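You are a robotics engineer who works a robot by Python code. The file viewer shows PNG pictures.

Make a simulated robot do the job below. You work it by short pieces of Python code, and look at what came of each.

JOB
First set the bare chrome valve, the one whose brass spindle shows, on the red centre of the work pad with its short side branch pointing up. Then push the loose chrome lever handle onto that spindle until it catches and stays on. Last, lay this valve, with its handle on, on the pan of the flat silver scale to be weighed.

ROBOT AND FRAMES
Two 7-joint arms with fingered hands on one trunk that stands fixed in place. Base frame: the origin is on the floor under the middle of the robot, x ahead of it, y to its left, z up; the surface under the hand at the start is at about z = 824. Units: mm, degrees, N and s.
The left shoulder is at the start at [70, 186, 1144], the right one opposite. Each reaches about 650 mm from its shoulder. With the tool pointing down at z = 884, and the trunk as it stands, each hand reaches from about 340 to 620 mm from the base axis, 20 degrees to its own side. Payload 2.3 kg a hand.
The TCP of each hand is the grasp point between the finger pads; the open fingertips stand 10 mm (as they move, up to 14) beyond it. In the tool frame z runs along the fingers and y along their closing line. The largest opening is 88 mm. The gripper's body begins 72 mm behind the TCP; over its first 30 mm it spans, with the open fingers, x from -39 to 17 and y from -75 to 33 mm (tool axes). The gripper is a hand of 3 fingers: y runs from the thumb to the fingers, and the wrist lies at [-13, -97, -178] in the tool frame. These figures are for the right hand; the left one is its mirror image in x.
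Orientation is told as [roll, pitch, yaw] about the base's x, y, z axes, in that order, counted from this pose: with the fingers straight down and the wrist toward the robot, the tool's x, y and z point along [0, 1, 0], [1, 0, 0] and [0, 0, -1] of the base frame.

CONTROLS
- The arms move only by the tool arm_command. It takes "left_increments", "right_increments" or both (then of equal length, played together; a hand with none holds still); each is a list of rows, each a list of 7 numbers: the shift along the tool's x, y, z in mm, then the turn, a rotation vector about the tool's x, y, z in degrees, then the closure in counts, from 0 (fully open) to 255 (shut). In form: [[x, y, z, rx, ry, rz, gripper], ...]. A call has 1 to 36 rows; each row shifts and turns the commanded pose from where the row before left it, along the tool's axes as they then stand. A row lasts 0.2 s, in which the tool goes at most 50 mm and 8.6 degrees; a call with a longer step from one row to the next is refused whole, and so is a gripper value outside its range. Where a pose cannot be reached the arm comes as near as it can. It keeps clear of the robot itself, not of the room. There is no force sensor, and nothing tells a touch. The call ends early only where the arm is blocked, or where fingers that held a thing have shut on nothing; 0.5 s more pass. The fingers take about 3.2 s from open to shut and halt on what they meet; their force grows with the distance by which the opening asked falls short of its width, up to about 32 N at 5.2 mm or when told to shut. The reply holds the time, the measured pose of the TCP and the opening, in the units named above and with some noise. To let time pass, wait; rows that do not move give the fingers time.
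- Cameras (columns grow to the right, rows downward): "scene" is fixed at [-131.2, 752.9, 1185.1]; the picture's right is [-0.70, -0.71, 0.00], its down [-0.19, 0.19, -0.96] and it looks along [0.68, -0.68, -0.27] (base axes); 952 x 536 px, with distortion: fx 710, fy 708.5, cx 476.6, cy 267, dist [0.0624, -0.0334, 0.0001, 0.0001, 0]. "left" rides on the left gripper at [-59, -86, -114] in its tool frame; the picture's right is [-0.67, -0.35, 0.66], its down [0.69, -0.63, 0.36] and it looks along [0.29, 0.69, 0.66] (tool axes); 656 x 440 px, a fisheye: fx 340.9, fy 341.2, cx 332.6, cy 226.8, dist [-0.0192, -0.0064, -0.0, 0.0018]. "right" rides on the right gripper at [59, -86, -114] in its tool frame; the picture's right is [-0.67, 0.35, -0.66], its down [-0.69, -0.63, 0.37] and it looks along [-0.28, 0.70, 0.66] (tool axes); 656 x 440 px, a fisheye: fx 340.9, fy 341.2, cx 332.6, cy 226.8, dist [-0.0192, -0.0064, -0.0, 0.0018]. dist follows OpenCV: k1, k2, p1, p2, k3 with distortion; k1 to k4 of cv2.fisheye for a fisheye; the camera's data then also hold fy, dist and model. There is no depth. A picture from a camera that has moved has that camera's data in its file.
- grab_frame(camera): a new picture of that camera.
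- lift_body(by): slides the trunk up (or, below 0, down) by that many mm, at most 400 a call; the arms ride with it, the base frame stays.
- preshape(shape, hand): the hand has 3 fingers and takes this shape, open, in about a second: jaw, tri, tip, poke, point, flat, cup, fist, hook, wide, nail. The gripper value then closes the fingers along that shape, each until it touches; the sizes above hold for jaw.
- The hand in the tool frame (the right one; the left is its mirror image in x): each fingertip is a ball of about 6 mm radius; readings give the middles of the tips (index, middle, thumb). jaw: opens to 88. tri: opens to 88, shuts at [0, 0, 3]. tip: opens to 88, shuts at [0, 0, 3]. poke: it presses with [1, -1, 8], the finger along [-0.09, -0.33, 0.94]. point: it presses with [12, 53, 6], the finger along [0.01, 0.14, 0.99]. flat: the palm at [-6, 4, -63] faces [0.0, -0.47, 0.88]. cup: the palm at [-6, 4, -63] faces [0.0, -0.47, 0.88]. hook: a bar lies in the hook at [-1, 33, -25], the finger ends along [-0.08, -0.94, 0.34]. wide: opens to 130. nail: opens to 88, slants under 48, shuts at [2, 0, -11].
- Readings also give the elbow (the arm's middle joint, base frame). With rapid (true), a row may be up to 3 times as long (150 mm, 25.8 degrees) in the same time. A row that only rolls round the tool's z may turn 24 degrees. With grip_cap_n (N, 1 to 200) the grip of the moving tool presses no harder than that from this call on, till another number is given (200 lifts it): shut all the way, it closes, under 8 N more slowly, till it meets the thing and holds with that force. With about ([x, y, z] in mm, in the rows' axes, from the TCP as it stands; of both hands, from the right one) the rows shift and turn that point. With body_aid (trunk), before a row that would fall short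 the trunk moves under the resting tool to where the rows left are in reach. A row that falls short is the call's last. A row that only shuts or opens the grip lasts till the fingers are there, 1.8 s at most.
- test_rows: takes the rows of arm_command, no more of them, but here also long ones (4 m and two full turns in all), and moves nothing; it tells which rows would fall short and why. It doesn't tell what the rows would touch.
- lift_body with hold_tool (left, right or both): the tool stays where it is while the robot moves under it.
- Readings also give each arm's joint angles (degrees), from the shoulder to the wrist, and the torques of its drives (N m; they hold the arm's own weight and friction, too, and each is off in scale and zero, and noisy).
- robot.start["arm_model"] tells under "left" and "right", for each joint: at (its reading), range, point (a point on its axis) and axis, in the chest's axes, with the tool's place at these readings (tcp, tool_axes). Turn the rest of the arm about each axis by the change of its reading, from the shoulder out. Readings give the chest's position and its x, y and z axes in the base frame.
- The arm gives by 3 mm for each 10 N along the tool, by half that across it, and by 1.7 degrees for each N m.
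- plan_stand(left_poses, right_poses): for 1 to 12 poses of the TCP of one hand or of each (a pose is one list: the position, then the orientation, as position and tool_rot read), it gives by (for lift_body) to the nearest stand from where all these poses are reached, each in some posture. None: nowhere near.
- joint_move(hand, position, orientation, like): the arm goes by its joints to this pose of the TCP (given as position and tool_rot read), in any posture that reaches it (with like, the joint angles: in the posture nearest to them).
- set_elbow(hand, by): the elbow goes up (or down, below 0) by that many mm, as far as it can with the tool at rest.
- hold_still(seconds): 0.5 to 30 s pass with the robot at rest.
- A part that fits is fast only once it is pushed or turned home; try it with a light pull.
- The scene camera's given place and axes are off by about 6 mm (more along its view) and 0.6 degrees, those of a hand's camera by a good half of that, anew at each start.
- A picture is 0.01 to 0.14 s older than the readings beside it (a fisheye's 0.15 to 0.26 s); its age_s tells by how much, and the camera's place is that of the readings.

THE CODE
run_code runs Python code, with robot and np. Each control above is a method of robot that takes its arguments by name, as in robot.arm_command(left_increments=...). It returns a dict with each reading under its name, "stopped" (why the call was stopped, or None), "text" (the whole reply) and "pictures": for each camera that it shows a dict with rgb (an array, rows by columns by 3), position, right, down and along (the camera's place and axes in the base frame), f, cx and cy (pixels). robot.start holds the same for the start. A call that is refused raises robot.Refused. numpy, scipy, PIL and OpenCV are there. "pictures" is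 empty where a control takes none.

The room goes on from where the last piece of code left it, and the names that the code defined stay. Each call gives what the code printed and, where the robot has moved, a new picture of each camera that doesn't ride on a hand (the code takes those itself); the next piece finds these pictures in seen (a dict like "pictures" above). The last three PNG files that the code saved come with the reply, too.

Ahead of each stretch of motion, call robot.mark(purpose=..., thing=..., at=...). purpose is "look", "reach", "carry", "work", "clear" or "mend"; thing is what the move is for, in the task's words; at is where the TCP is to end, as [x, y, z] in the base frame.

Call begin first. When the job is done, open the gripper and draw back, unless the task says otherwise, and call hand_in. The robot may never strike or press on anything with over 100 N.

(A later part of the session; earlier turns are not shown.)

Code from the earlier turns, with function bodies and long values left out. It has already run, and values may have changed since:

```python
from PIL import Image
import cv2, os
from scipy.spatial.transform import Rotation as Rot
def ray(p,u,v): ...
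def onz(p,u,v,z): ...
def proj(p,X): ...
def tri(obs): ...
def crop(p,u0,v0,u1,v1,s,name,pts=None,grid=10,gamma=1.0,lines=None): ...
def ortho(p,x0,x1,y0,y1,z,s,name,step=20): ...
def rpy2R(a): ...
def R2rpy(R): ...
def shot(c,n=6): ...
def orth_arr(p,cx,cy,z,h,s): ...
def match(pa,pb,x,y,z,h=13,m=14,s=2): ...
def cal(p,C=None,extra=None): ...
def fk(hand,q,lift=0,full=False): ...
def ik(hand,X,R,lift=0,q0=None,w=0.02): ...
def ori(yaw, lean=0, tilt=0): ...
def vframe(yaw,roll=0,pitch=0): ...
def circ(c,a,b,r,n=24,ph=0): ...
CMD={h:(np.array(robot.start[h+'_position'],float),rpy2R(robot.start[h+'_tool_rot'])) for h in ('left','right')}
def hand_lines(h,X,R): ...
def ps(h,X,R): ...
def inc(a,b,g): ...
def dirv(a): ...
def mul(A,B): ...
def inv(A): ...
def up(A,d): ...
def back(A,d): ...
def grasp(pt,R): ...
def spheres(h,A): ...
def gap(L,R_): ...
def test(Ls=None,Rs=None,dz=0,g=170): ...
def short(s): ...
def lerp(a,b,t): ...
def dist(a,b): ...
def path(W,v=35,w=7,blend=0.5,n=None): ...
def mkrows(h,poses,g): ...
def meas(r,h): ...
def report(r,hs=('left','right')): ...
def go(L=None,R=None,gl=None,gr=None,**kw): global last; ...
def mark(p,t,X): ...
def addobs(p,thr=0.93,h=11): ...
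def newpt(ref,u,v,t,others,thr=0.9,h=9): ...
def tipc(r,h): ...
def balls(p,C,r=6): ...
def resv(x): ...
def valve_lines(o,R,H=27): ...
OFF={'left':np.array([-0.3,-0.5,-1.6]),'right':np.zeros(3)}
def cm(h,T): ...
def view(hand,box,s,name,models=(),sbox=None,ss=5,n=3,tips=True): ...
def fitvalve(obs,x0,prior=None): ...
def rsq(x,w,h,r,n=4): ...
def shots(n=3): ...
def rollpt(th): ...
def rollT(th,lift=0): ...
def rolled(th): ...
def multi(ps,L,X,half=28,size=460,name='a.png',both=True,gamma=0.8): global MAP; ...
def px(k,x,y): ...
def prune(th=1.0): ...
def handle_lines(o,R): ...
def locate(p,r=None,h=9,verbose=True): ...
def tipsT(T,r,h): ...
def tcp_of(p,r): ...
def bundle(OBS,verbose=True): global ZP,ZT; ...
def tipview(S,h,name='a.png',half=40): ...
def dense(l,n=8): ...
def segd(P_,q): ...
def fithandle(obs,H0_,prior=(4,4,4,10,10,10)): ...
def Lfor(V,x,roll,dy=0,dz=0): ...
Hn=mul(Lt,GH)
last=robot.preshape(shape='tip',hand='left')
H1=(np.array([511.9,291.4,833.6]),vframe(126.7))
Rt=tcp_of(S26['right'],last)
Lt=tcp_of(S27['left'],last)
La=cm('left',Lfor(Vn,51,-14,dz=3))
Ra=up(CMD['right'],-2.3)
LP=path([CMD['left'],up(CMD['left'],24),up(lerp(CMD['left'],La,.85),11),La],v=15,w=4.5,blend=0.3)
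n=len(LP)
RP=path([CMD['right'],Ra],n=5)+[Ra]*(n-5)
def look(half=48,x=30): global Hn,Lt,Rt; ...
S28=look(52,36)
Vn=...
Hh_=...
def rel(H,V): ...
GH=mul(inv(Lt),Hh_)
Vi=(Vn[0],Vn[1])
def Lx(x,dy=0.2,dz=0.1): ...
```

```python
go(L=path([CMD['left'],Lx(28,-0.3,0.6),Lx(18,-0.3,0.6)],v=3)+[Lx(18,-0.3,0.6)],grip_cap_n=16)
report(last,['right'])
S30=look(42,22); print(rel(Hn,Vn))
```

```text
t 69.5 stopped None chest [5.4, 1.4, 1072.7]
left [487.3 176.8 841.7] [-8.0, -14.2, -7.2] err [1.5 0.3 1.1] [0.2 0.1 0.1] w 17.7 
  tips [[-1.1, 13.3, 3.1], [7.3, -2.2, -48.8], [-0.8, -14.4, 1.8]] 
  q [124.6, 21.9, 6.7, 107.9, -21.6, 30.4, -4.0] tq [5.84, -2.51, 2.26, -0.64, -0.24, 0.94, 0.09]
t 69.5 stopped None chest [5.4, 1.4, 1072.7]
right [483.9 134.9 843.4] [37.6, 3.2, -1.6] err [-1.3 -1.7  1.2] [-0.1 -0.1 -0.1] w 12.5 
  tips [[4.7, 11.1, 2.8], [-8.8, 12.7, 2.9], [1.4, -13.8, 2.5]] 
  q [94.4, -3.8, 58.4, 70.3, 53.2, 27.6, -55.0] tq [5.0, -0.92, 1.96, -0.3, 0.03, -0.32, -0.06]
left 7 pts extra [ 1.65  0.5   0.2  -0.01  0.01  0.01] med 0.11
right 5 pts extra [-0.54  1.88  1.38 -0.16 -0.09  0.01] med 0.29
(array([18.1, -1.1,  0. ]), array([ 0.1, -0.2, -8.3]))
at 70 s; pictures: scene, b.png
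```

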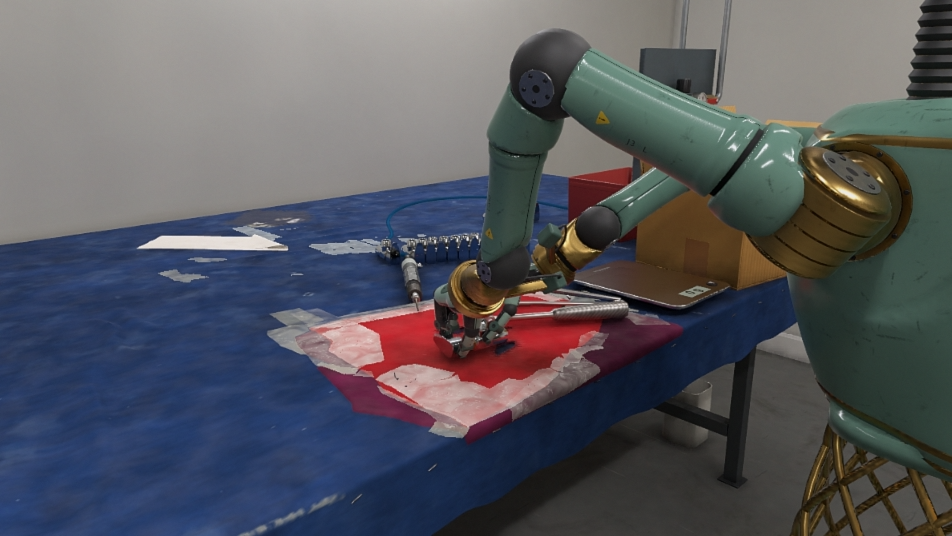

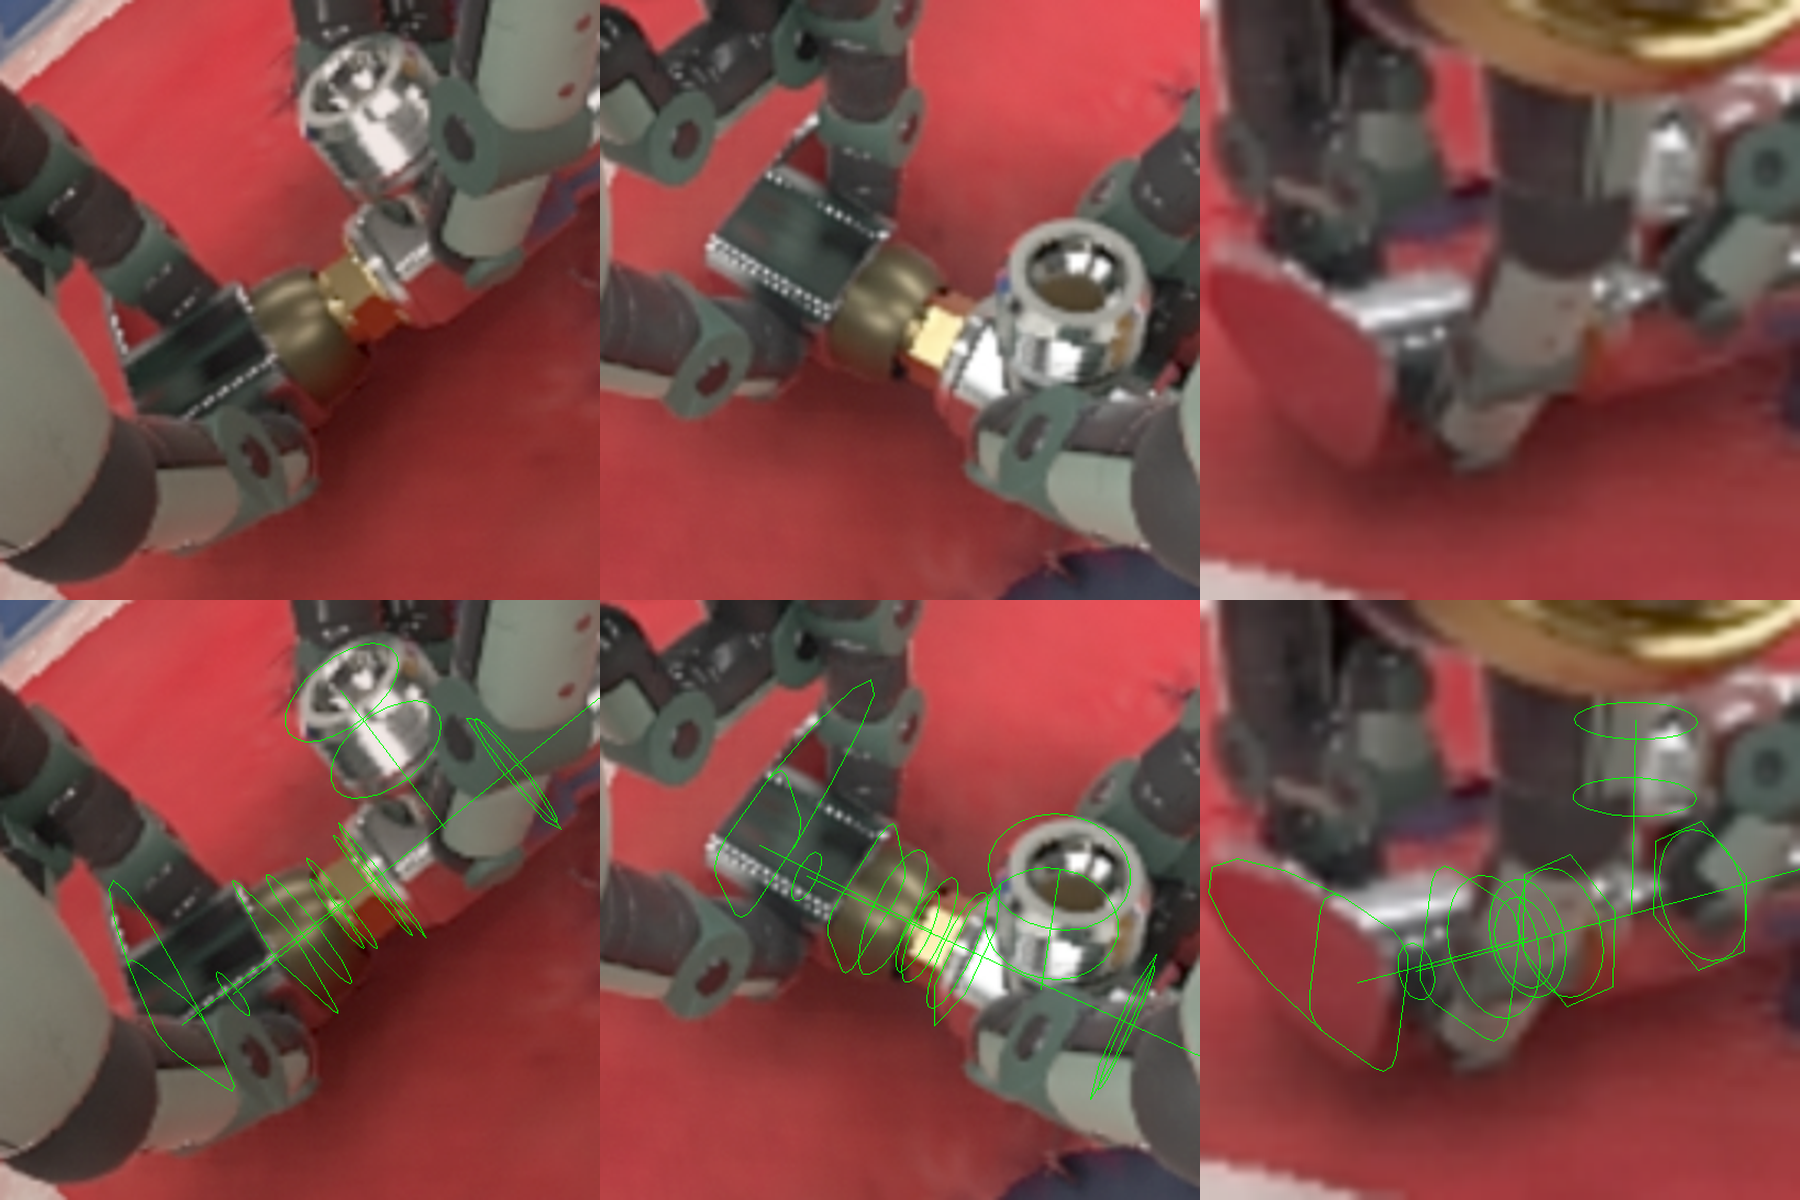

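```python
TQ0={'left':np.array([5.5,-2.0,1.25,-0.78,0,0.69,0]),'right':np.array([5.25,0.9,1.3,-0.53,-0.03,0.2,-0.04])}
def force(r,h):
    q=np.array(r[h+'_joint angles']); J=np.array([(fk(h,q+d)[0]-fk(h,q-d)[0])/2/np.radians(.1)/1000 for d in np.eye(7)*.1])
    w=1/np.array([.3,.3,.2,.15,.06,.05,.04])
    return np.linalg.lstsq(J*w[:,None],(np.array(r[h+'_joint torques'])-TQ0[h])*w,rcond=None)[0].round(1)
print(force(last,'left'),force(last,'right'))
go(L=path([CMD['left'],Lx(12,-0.1,0.6)],v=2.5)+[Lx(12,-0.1,0.6)],grip_cap_n=20)
report(last,['right']); print(force(last,'left'),force(last,'right'))
S31=look(42,20); print(rel(Hn,Vn))
```

```text
[ 0.3 -2.4  1.3] [ 1.3  4.7 -1.8]
t 70.8 stopped None chest [5.5, 2.3, 1073.5]
left [485.9 171.7 840.7] [-8.1, -14.3, -7.0] err [0.7 1.1 0.3] [0.1 0.  0.3] w 16.1 
  tips [[-1.1, 13.3, 3.1], [7.3, -2.2, -48.8], [1.5, -13.9, 1.9]] 
  q [124.5, 20.5, 6.7, 108.5, -20.1, 31.4, -4.1] tq [5.86, -3.5, 4.09, 0.08, -1.11, 0.52, 0.21]
t 70.8 stopped None chest [5.5, 2.3, 1073.5]
right [484.3 133.  845.5] [37.4, 3.1, -1.6] err [-0.9 -3.6  3.3] [-0.3 -0.2 -0.1] w 12.6 
  tips [[4.7, 11.1, 2.8], [-8.8, 12.7, 2.9], [0.0, -13.6, 2.2]] 
  q [94.5, -3.4, 58.4, 70.7, 53.0, 27.7, -54.9] tq [5.07, -1.98, 2.59, -0.09, -0.06, -0.75, 0.04]
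[-1.  -8.4  0.9] [ 2.5  8.4 -2.4]
left 8 pts extra [ 1.07 -0.31  0.54 -0.15 -0.03 -0.01] med 0.21
right 10 pts extra [-0.51  0.28  0.61  0.03  0.02  0.  ] med 0.13
(array([14.5, -0.2, -0.8]), array([ 0.4, -0.2, -8.3]))
at 71 s; pictures: scene, b.png
```

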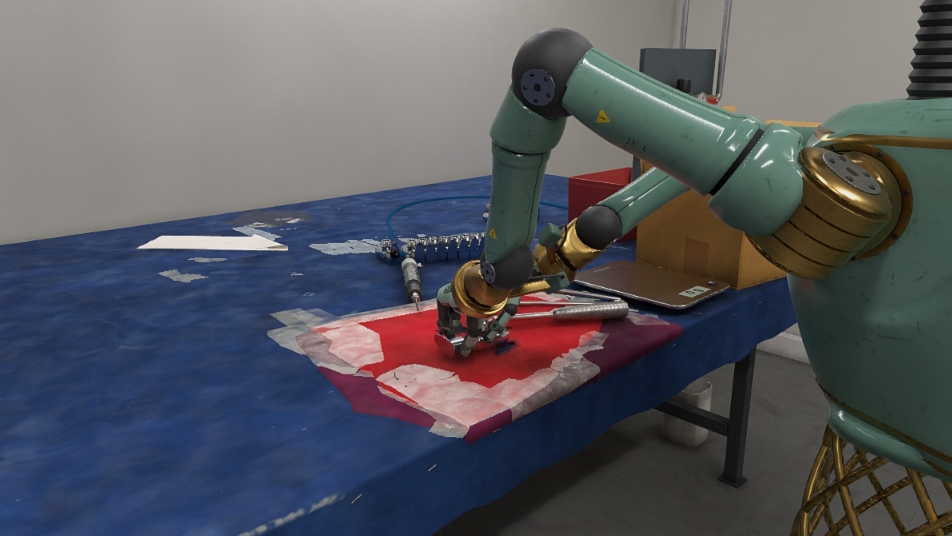

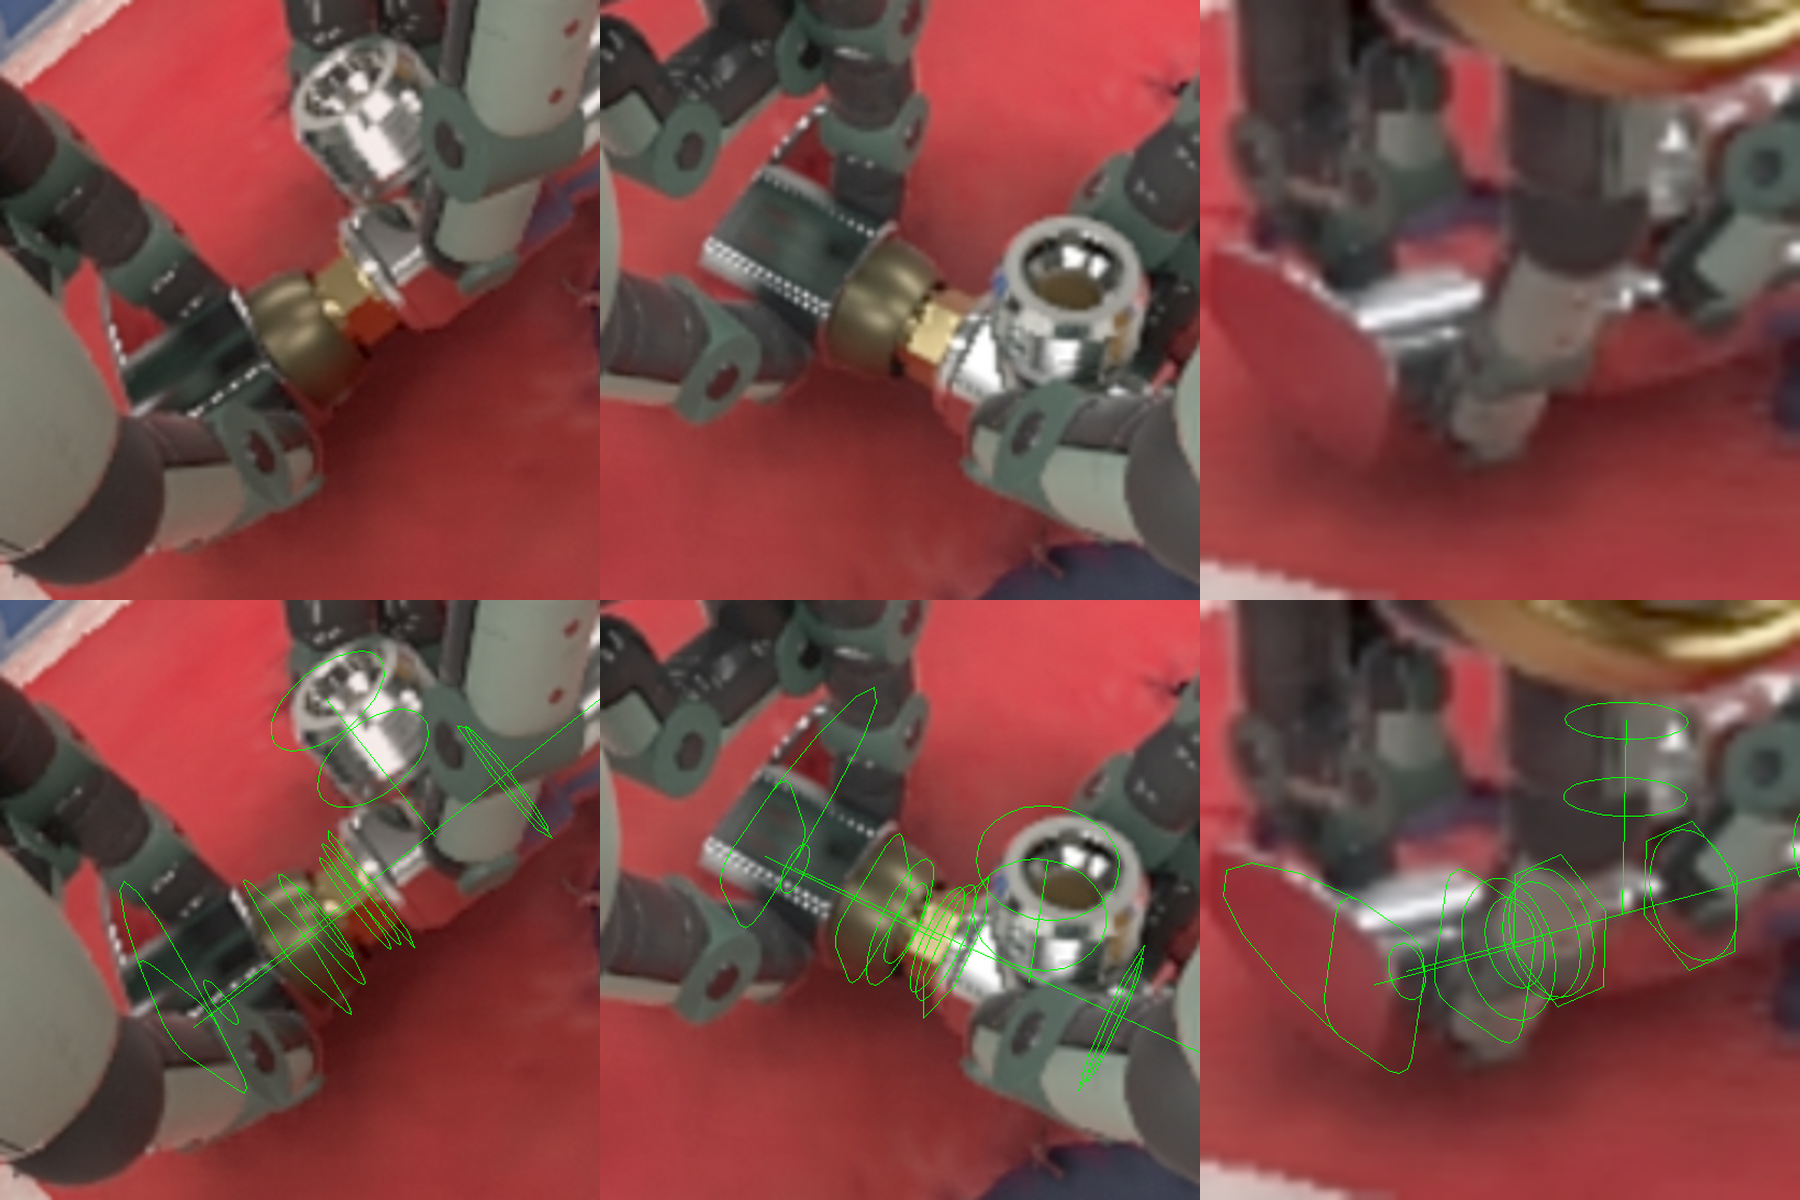

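```python
sv=Vn[1][:,0]; R_0=CMD['right']
Lb=Lx(8,-0.1,0.6); Rb=up(R_0,4*sv+[-0.5,0,-0.8])
go(L=path([CMD['left'],Lb],n=4)+[Lb]*2,R=path([R_0,Rb],n=4)+[Rb]*2,grip_cap_n=24)
print(force(last,'left'),force(last,'right'))
S32=look(42,20); print(rel(Hn,Vn),Rt[0],gap(Lt,Rt))
```

```text
t 72.1 stopped None chest [5.3, 0.4, 1073.8]
left [486.6 169.1 840.7] [-8.0, -14.3, -7.0] err [1.7 2.5 0.5] [0.2 0.  0.3] w 15.6 
  tips [[-1.1, 13.3, 3.1], [7.3, -2.2, -48.8], [-0.7, -12.9, 0.9]] 
  q [124.4, 19.8, 6.9, 108.6, -19.4, 31.6, -4.1] tq [6.19, -3.63, 4.77, -0.07, -1.27, 0.81, 0.26]
right [485.4 136.3 845.4] [37.4, 3.2, -1.8] err [ 0.4 -4.3  3.8] [-0.3 -0.1 -0.3] w 13.0 
  tips [[4.3, 11.4, 2.1], [-8.8, 12.7, 2.9], [-0.4, -13.2, 1.8]] 
  q [94.4, -4.5, 58.2, 69.6, 53.9, 27.8, -55.3] tq [4.2, -4.17, 3.46, 0.95, 0.04, -1.54, 0.06]
[-0.4 -9.8  2.1] [ 2.  13.6 -4.2]
left 7 pts extra [ 1.06 -0.9   0.29 -0.02 -0.   -0.02] med 0.2
right 11 pts extra [-2.09  0.24  1.09  0.02 -0.01  0.08] med 0.13
(array([ 9.9, -0.2,  0.5]), array([ 0.3, -0.2, -8.4])) [484.97215012 135.2429145  842.96662802] (np.float64(22.1), [18, 18])
at 72 s; pictures: scene, b.png
```

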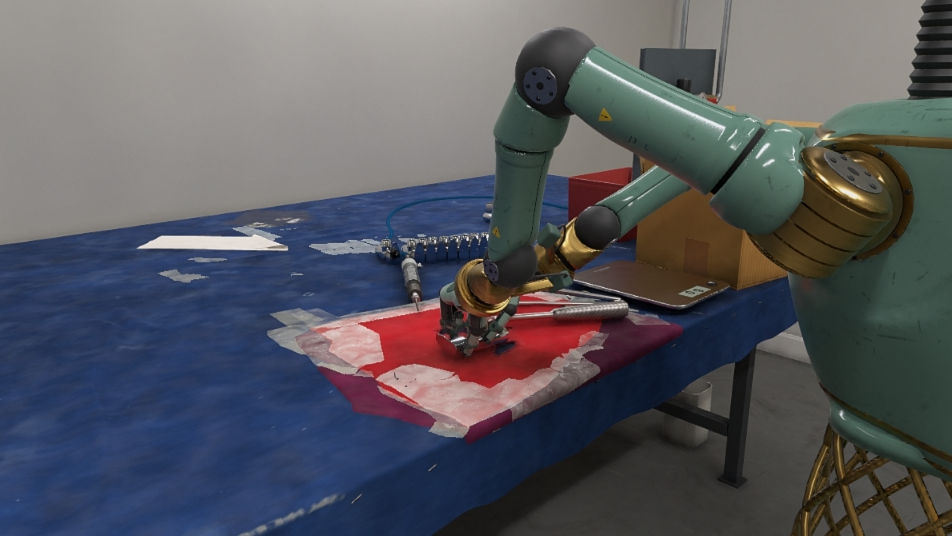

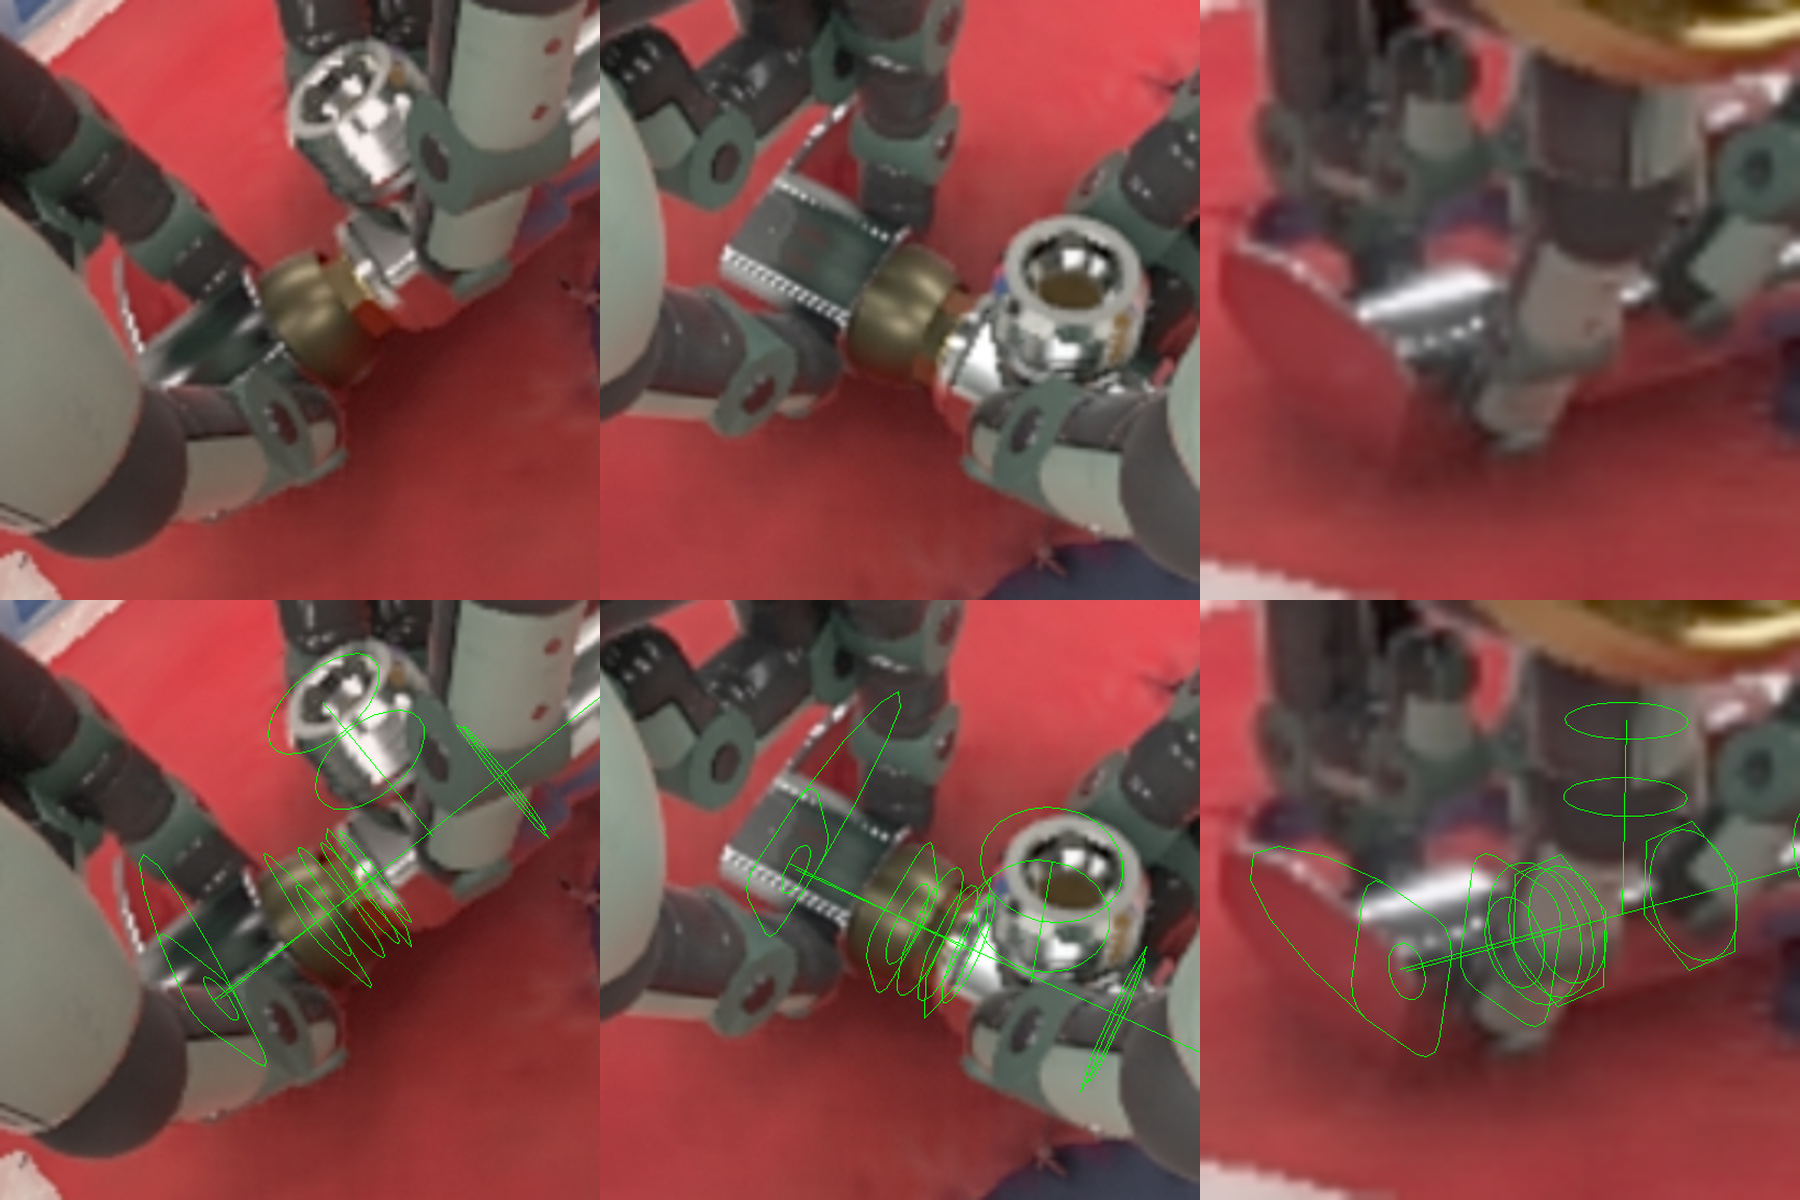

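```python
Lb=Lx(5,-0.1,0.6); Rb=up(R_0,6.5*sv+[-0.8,0,-1.0])
go(L=path([CMD['left'],Lb],n=3)+[Lb]*2,R=path([CMD['right'],Rb],n=3)+[Rb]*2)
print(force(last,'left'),force(last,'right'))
S33=look(42,20); print(rel(Hn,Vn),Rt[0],gap(Lt,Rt))
def strip(Ss,name='a.png'):
    rows=[]
    for c in ('left','right'):
        ims=[]
        for S in Ss:
            p=cal(S[c]); X=Vn[0]+sv*14; d=X-p['position']; w=np.cross(d,sv); w/=np.linalg.norm(w)
            g=np.arange(-22,22,0.1); gg=np.arange(-18,18,0.1); A_,B_=np.meshgrid(gg,g)
            uv=proj(p,X+np.outer(B_.ravel(),sv)+np.outer(A_.ravel(),w)).astype(np.float32)
            ims.append((255*(cv2.remap(p['rgb'],uv[:,0].reshape(A_.shape),uv[:,1].reshape(A_.shape),cv2.INTER_CUBIC)/255)**.7).astype(np.uint8))
        rows.append(np.hstack(ims))
    Image.fromarray(np.vstack(rows)).save(name)
strip([S30,S31,S32,S33])
```

```text
t 73.2 stopped None chest [4.8, 0.3, 1073.8]
left [485.  164.7 839.8] [-8.0, -14.3, -6.9] err [ 0.3  1.1 -0.3] [0.2 0.  0.4] w 15.5 
  tips [[-1.1, 13.3, 3.1], [7.3, -2.2, -48.8], [2.0, -13.5, 2.0]] 
  q [124.2, 19.0, 7.0, 108.7, -18.6, 32.0, -4.1] tq [5.25, -5.34, 5.4, 0.41, -1.55, 0.31, 0.29]
right [485.4 136.8 844.3] [37.3, 3.1, -1.9] err [ 0.5 -6.3  2.8] [-0.4 -0.2 -0.4] w 13.1 
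  tips [[4.3, 10.7, 1.5], [-8.8, 12.7, 2.9], [-1.3, -13.3, 2.5]] 
  q [94.4, -4.9, 58.1, 69.0, 54.6, 27.8, -55.7] tq [4.37, -4.89, 4.41, 0.85, 0.07, -1.97, 0.14]
[  1.2 -13.4  -2.6] [ 2.9 16.6 -3.8]
left 7 pts extra [ 0.12  0.87 -0.18 -0.02  0.02  0.07] med 0.2
right 10 pts extra [-0.42  1.11  1.06  0.05 -0.03  0.1 ] med 0.13
(array([ 6.8, -0. , -0.1]), array([ 0.4, -0.3, -8.4])) [485.20514615 136.70797766 843.29229867] (np.float64(17.8), [18, 18])
at 73 s; pictures: scene, b.png, a.png
```

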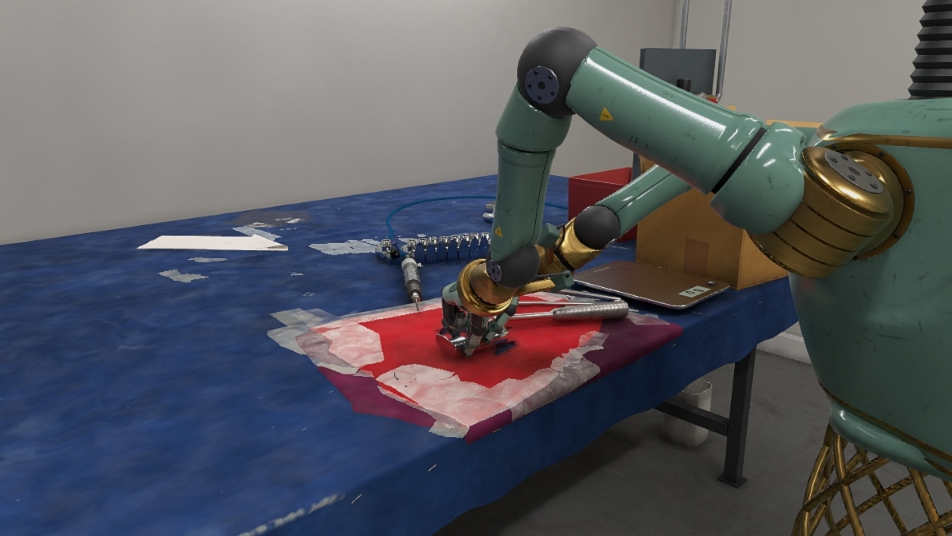

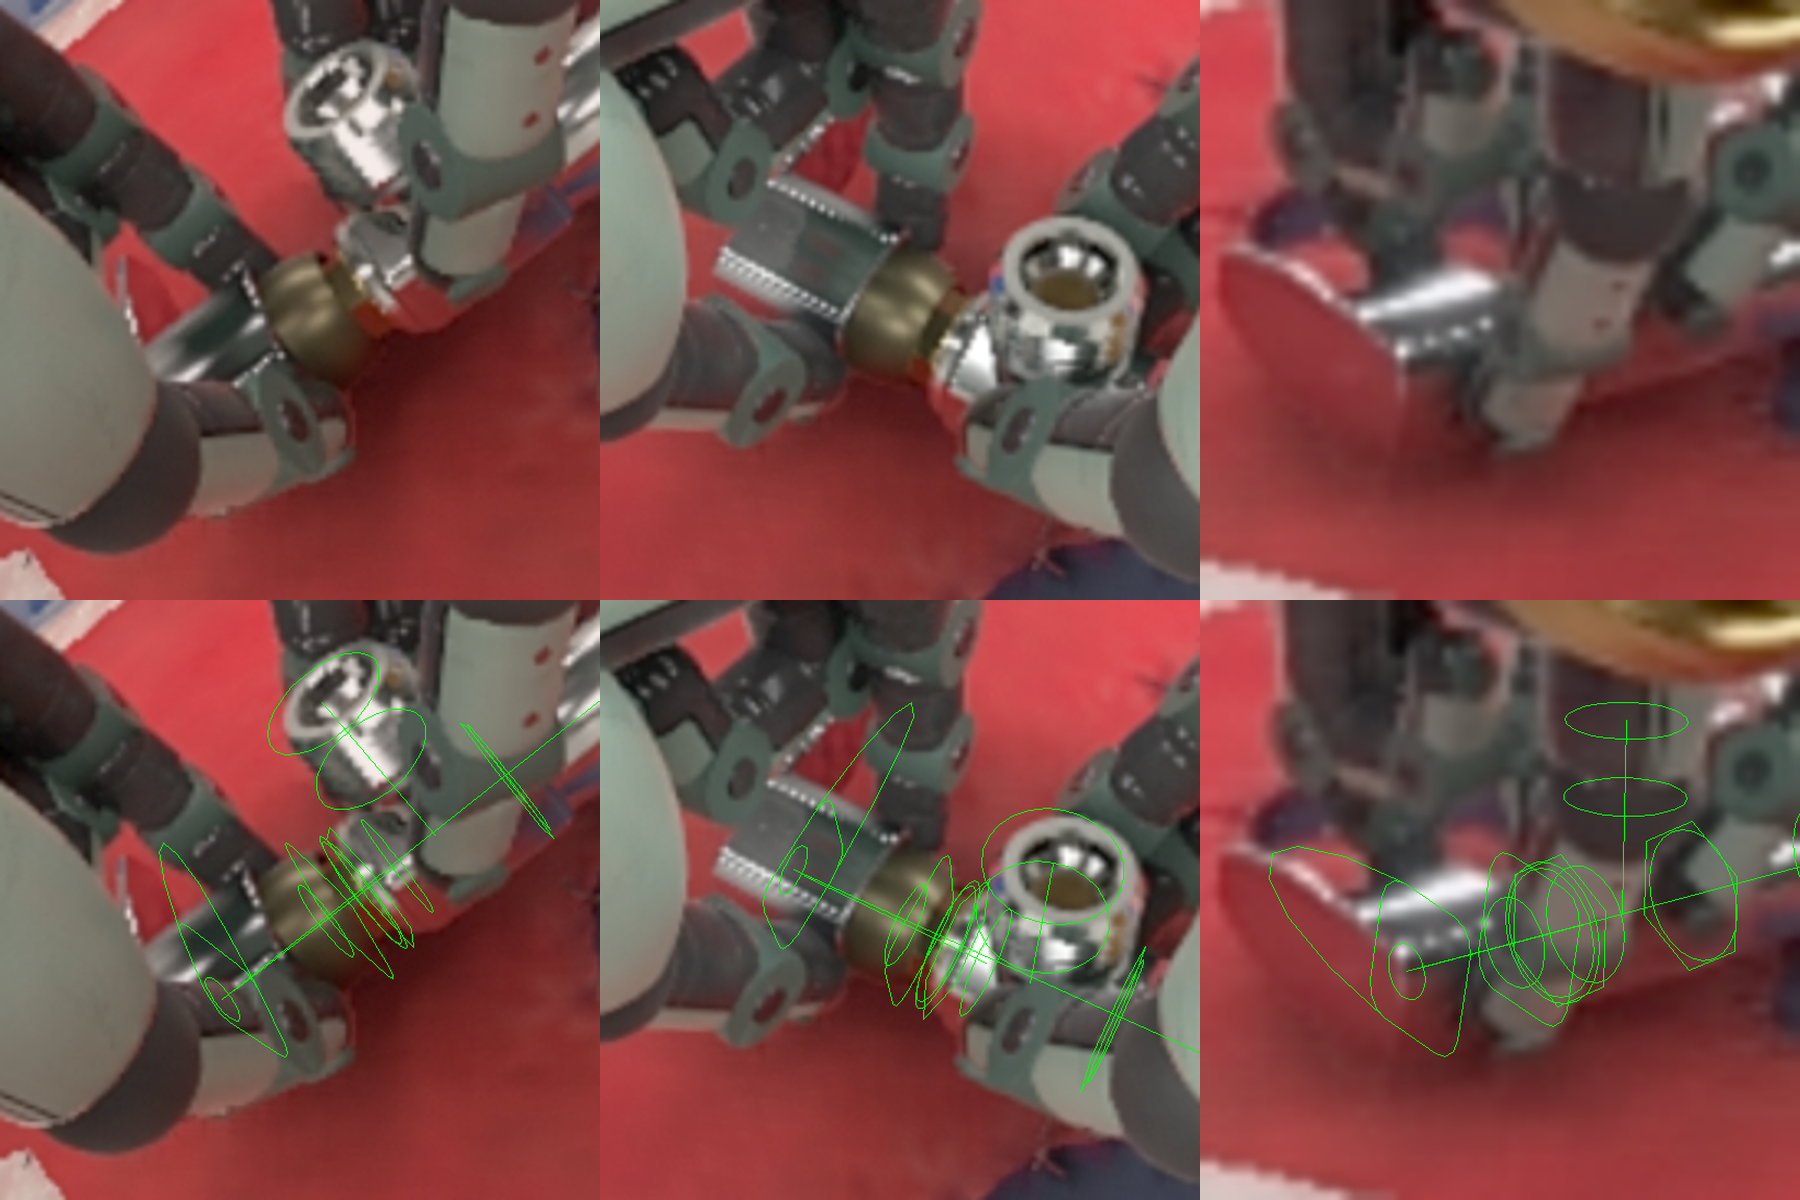

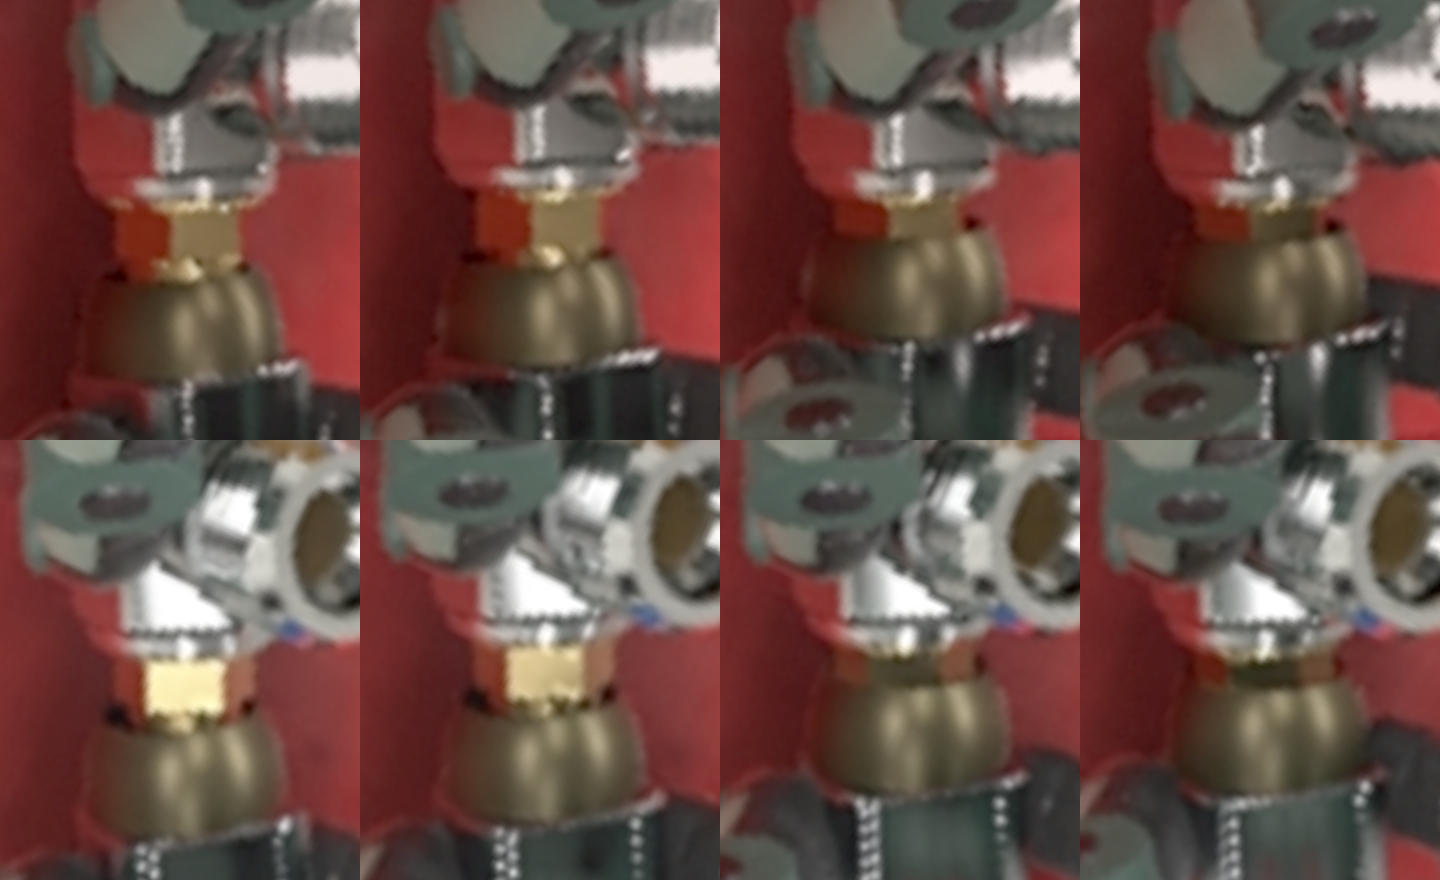

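```python
Lb=Lx(17,-0.1,0.6); Rb=R_0
mark('work','loose chrome lever handle',Lb[0])
go(L=path([CMD['left'],Lb],n=7)+[Lb]*2,R=path([CMD['right'],Rb],n=6)+[Rb]*3,grip_cap_n=19)
print(force(last,'left'),force(last,'right'))
S34=look(42,20); print(rel(Hn,Vn),Rt[0],gap(Lt,Rt))
strip([S30,S32,S33,S34])
```

```text
t 75.2 stopped None chest [5.8, 3.3, 1074.2]
left [485.8 175.7 841. ] [-8.1, -14.4, -7.2] err [0.3 0.2 0.4] [ 0.1 -0.1  0.1] w 15.6 
  tips [[-1.1, 13.3, 3.1], [7.3, -2.2, -48.8], [-2.5, -12.3, 1.9]] 
  q [124.7, 21.6, 6.7, 108.3, -21.4, 30.7, -4.1] tq [6.19, -1.31, 0.84, -0.53, -0.04, 0.57, 0.0]
right [483.6 136.5 844.3] [37.7, 3.2, -1.3] err [-1.6 -0.1  2.1] [ 0.  -0.1  0.2] w 13.1 
  tips [[4.8, 12.0, 3.6], [-11.1, 13.3, 2.9], [1.0, -12.1, 2.5]] 
  q [94.4, -3.9, 58.3, 70.3, 53.1, 27.3, -54.9] tq [4.38, 1.65, 0.24, -0.6, 0.12, 0.64, -0.07]
[-4.   1.8  3.7] [ 0.2 -1.7 -2.1]
left 8 pts extra [ 0.45 -2.08 -0.45 -0.04  0.02 -0.07] med 0.19
right 10 pts extra [-0.17  0.58  0.88  0.05  0.02  0.06] med 0.1
(array([17.1, -0.2,  0.3]), array([ 0.1, -0.1, -8.5])) [484.5711892  135.80435703 842.94073459] (np.float64(28.3), [18, 18])
at 75 s; pictures: scene, b.png, a.png
```

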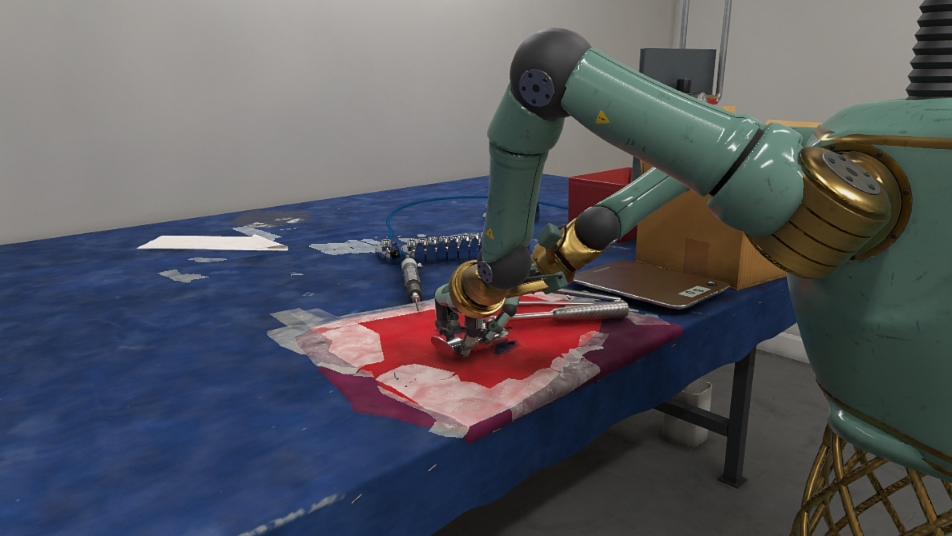

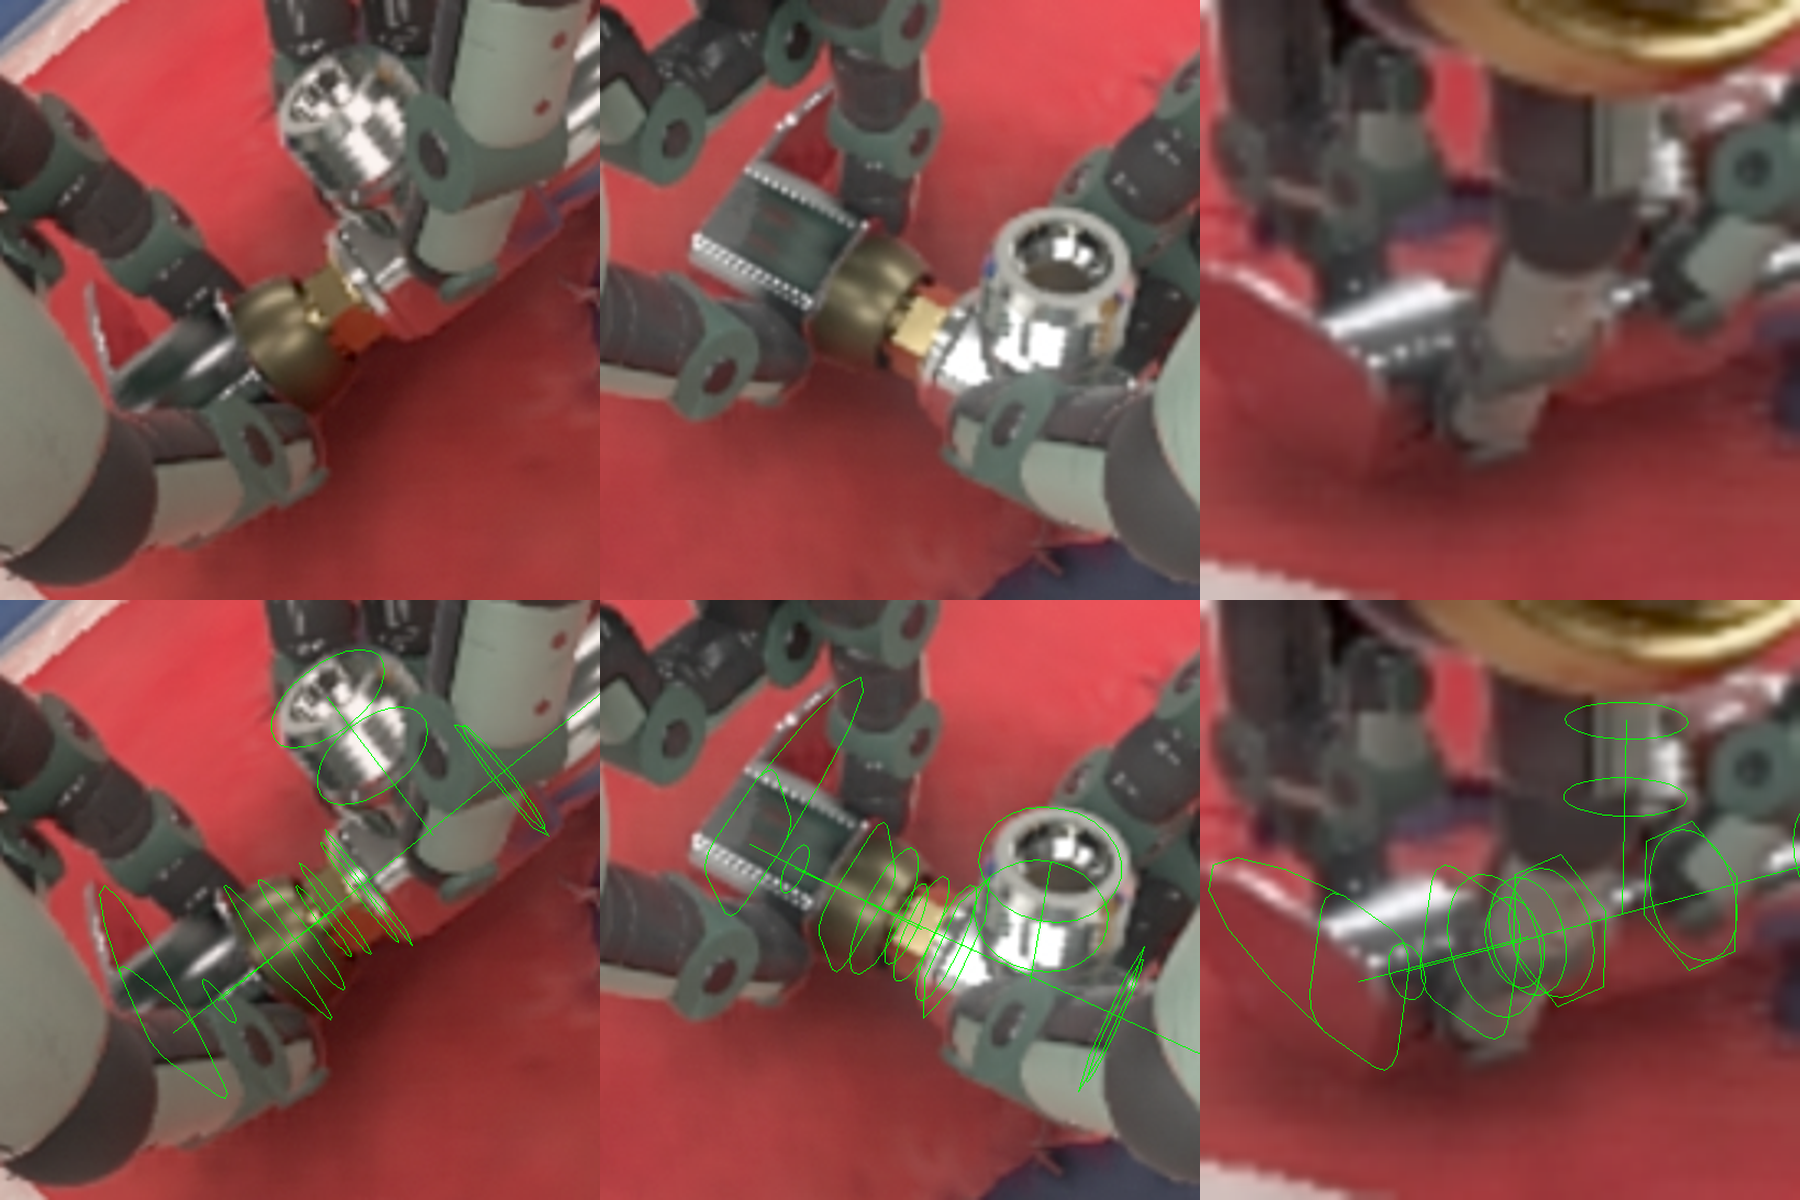

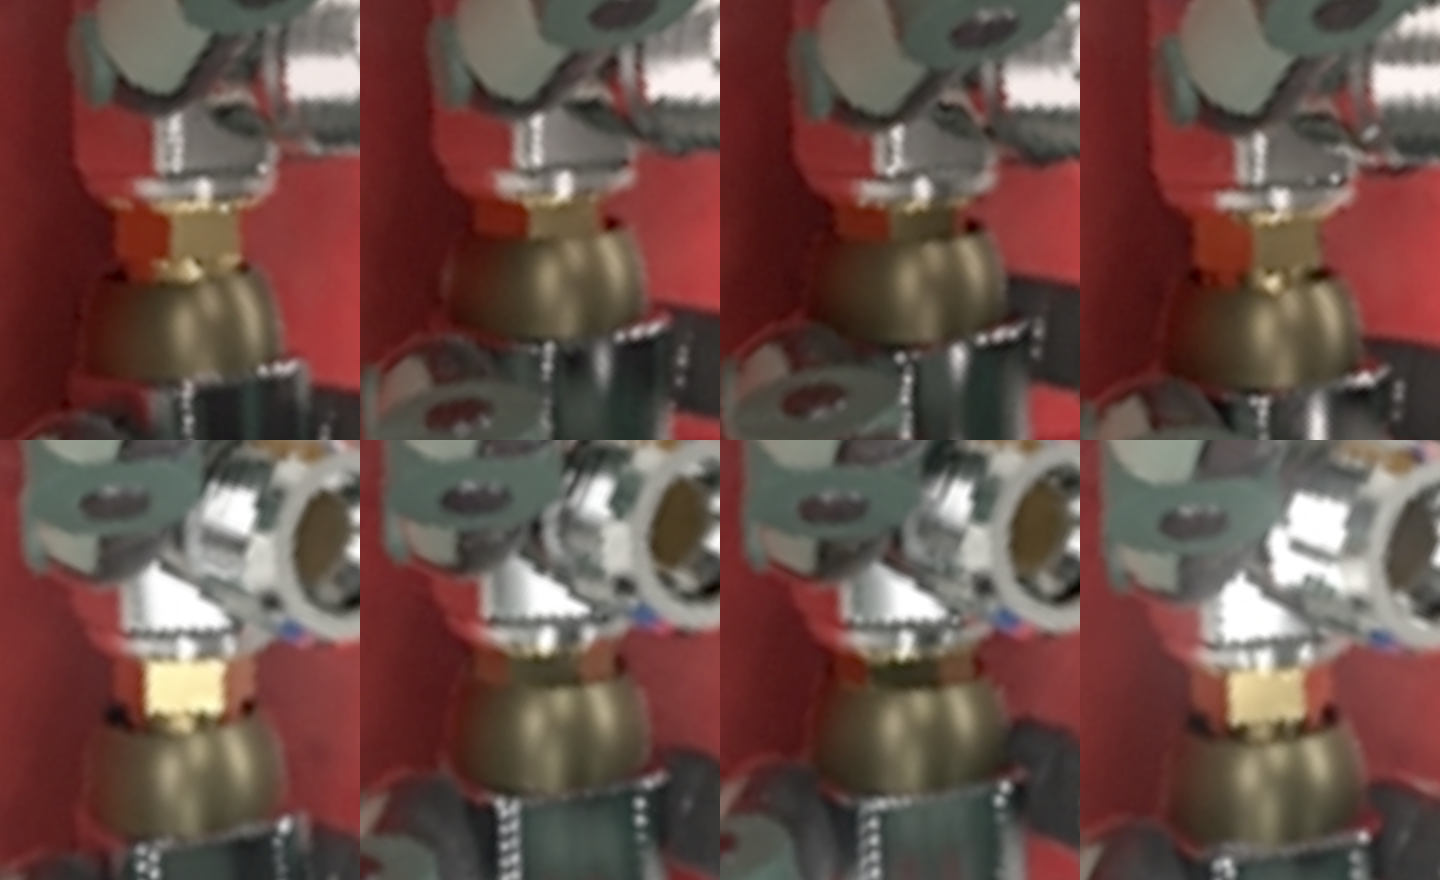

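```python
Lb=Lx(22,-0.1,0.5)
go(L=path([CMD['left'],Lb],n=3)+[Lb],grip_cap_n=12)
print(force(last,'left'),force(last,'right'))
S35=look(42,24); print(rel(Hn,Vn),Rt[0],gap(Lt,Rt))
strip([S30,S33,S34,S35])
```

```text
t 76.2 stopped None chest [5.5, 3.7, 1074.2]
left [485.7 181.4 841.1] [-8.1, -14.3, -7.2] err [-0.2  0.9  0.4] [0.1 0.  0.1] w 17.0 
  tips [[-1.3, 14.6, 2.9], [7.3, -2.2, -48.8], [-1.7, -13.4, 1.8]] 
  q [124.7, 22.7, 6.5, 107.9, -22.4, 30.1, -4.1] tq [6.16, -1.4, 1.12, -0.64, -0.07, 0.5, 0.02]
[-3.2  1.   2.7] [-0.2 -1.9 -1.8]
left 9 pts extra [ 1.1  -0.09 -0.4  -0.08 -0.05  0.04] med 0.15
right 10 pts extra [-0.31  0.57  0.72  0.05  0.04  0.07] med 0.12
(array([21.8, -0.2, -0.1]), array([ 0.1, -0.2, -8.4])) [484.3322551  135.86125598 843.04659276] (np.float64(30.4), [5, 5])
at 76 s; pictures: scene, b.png, a.png
```

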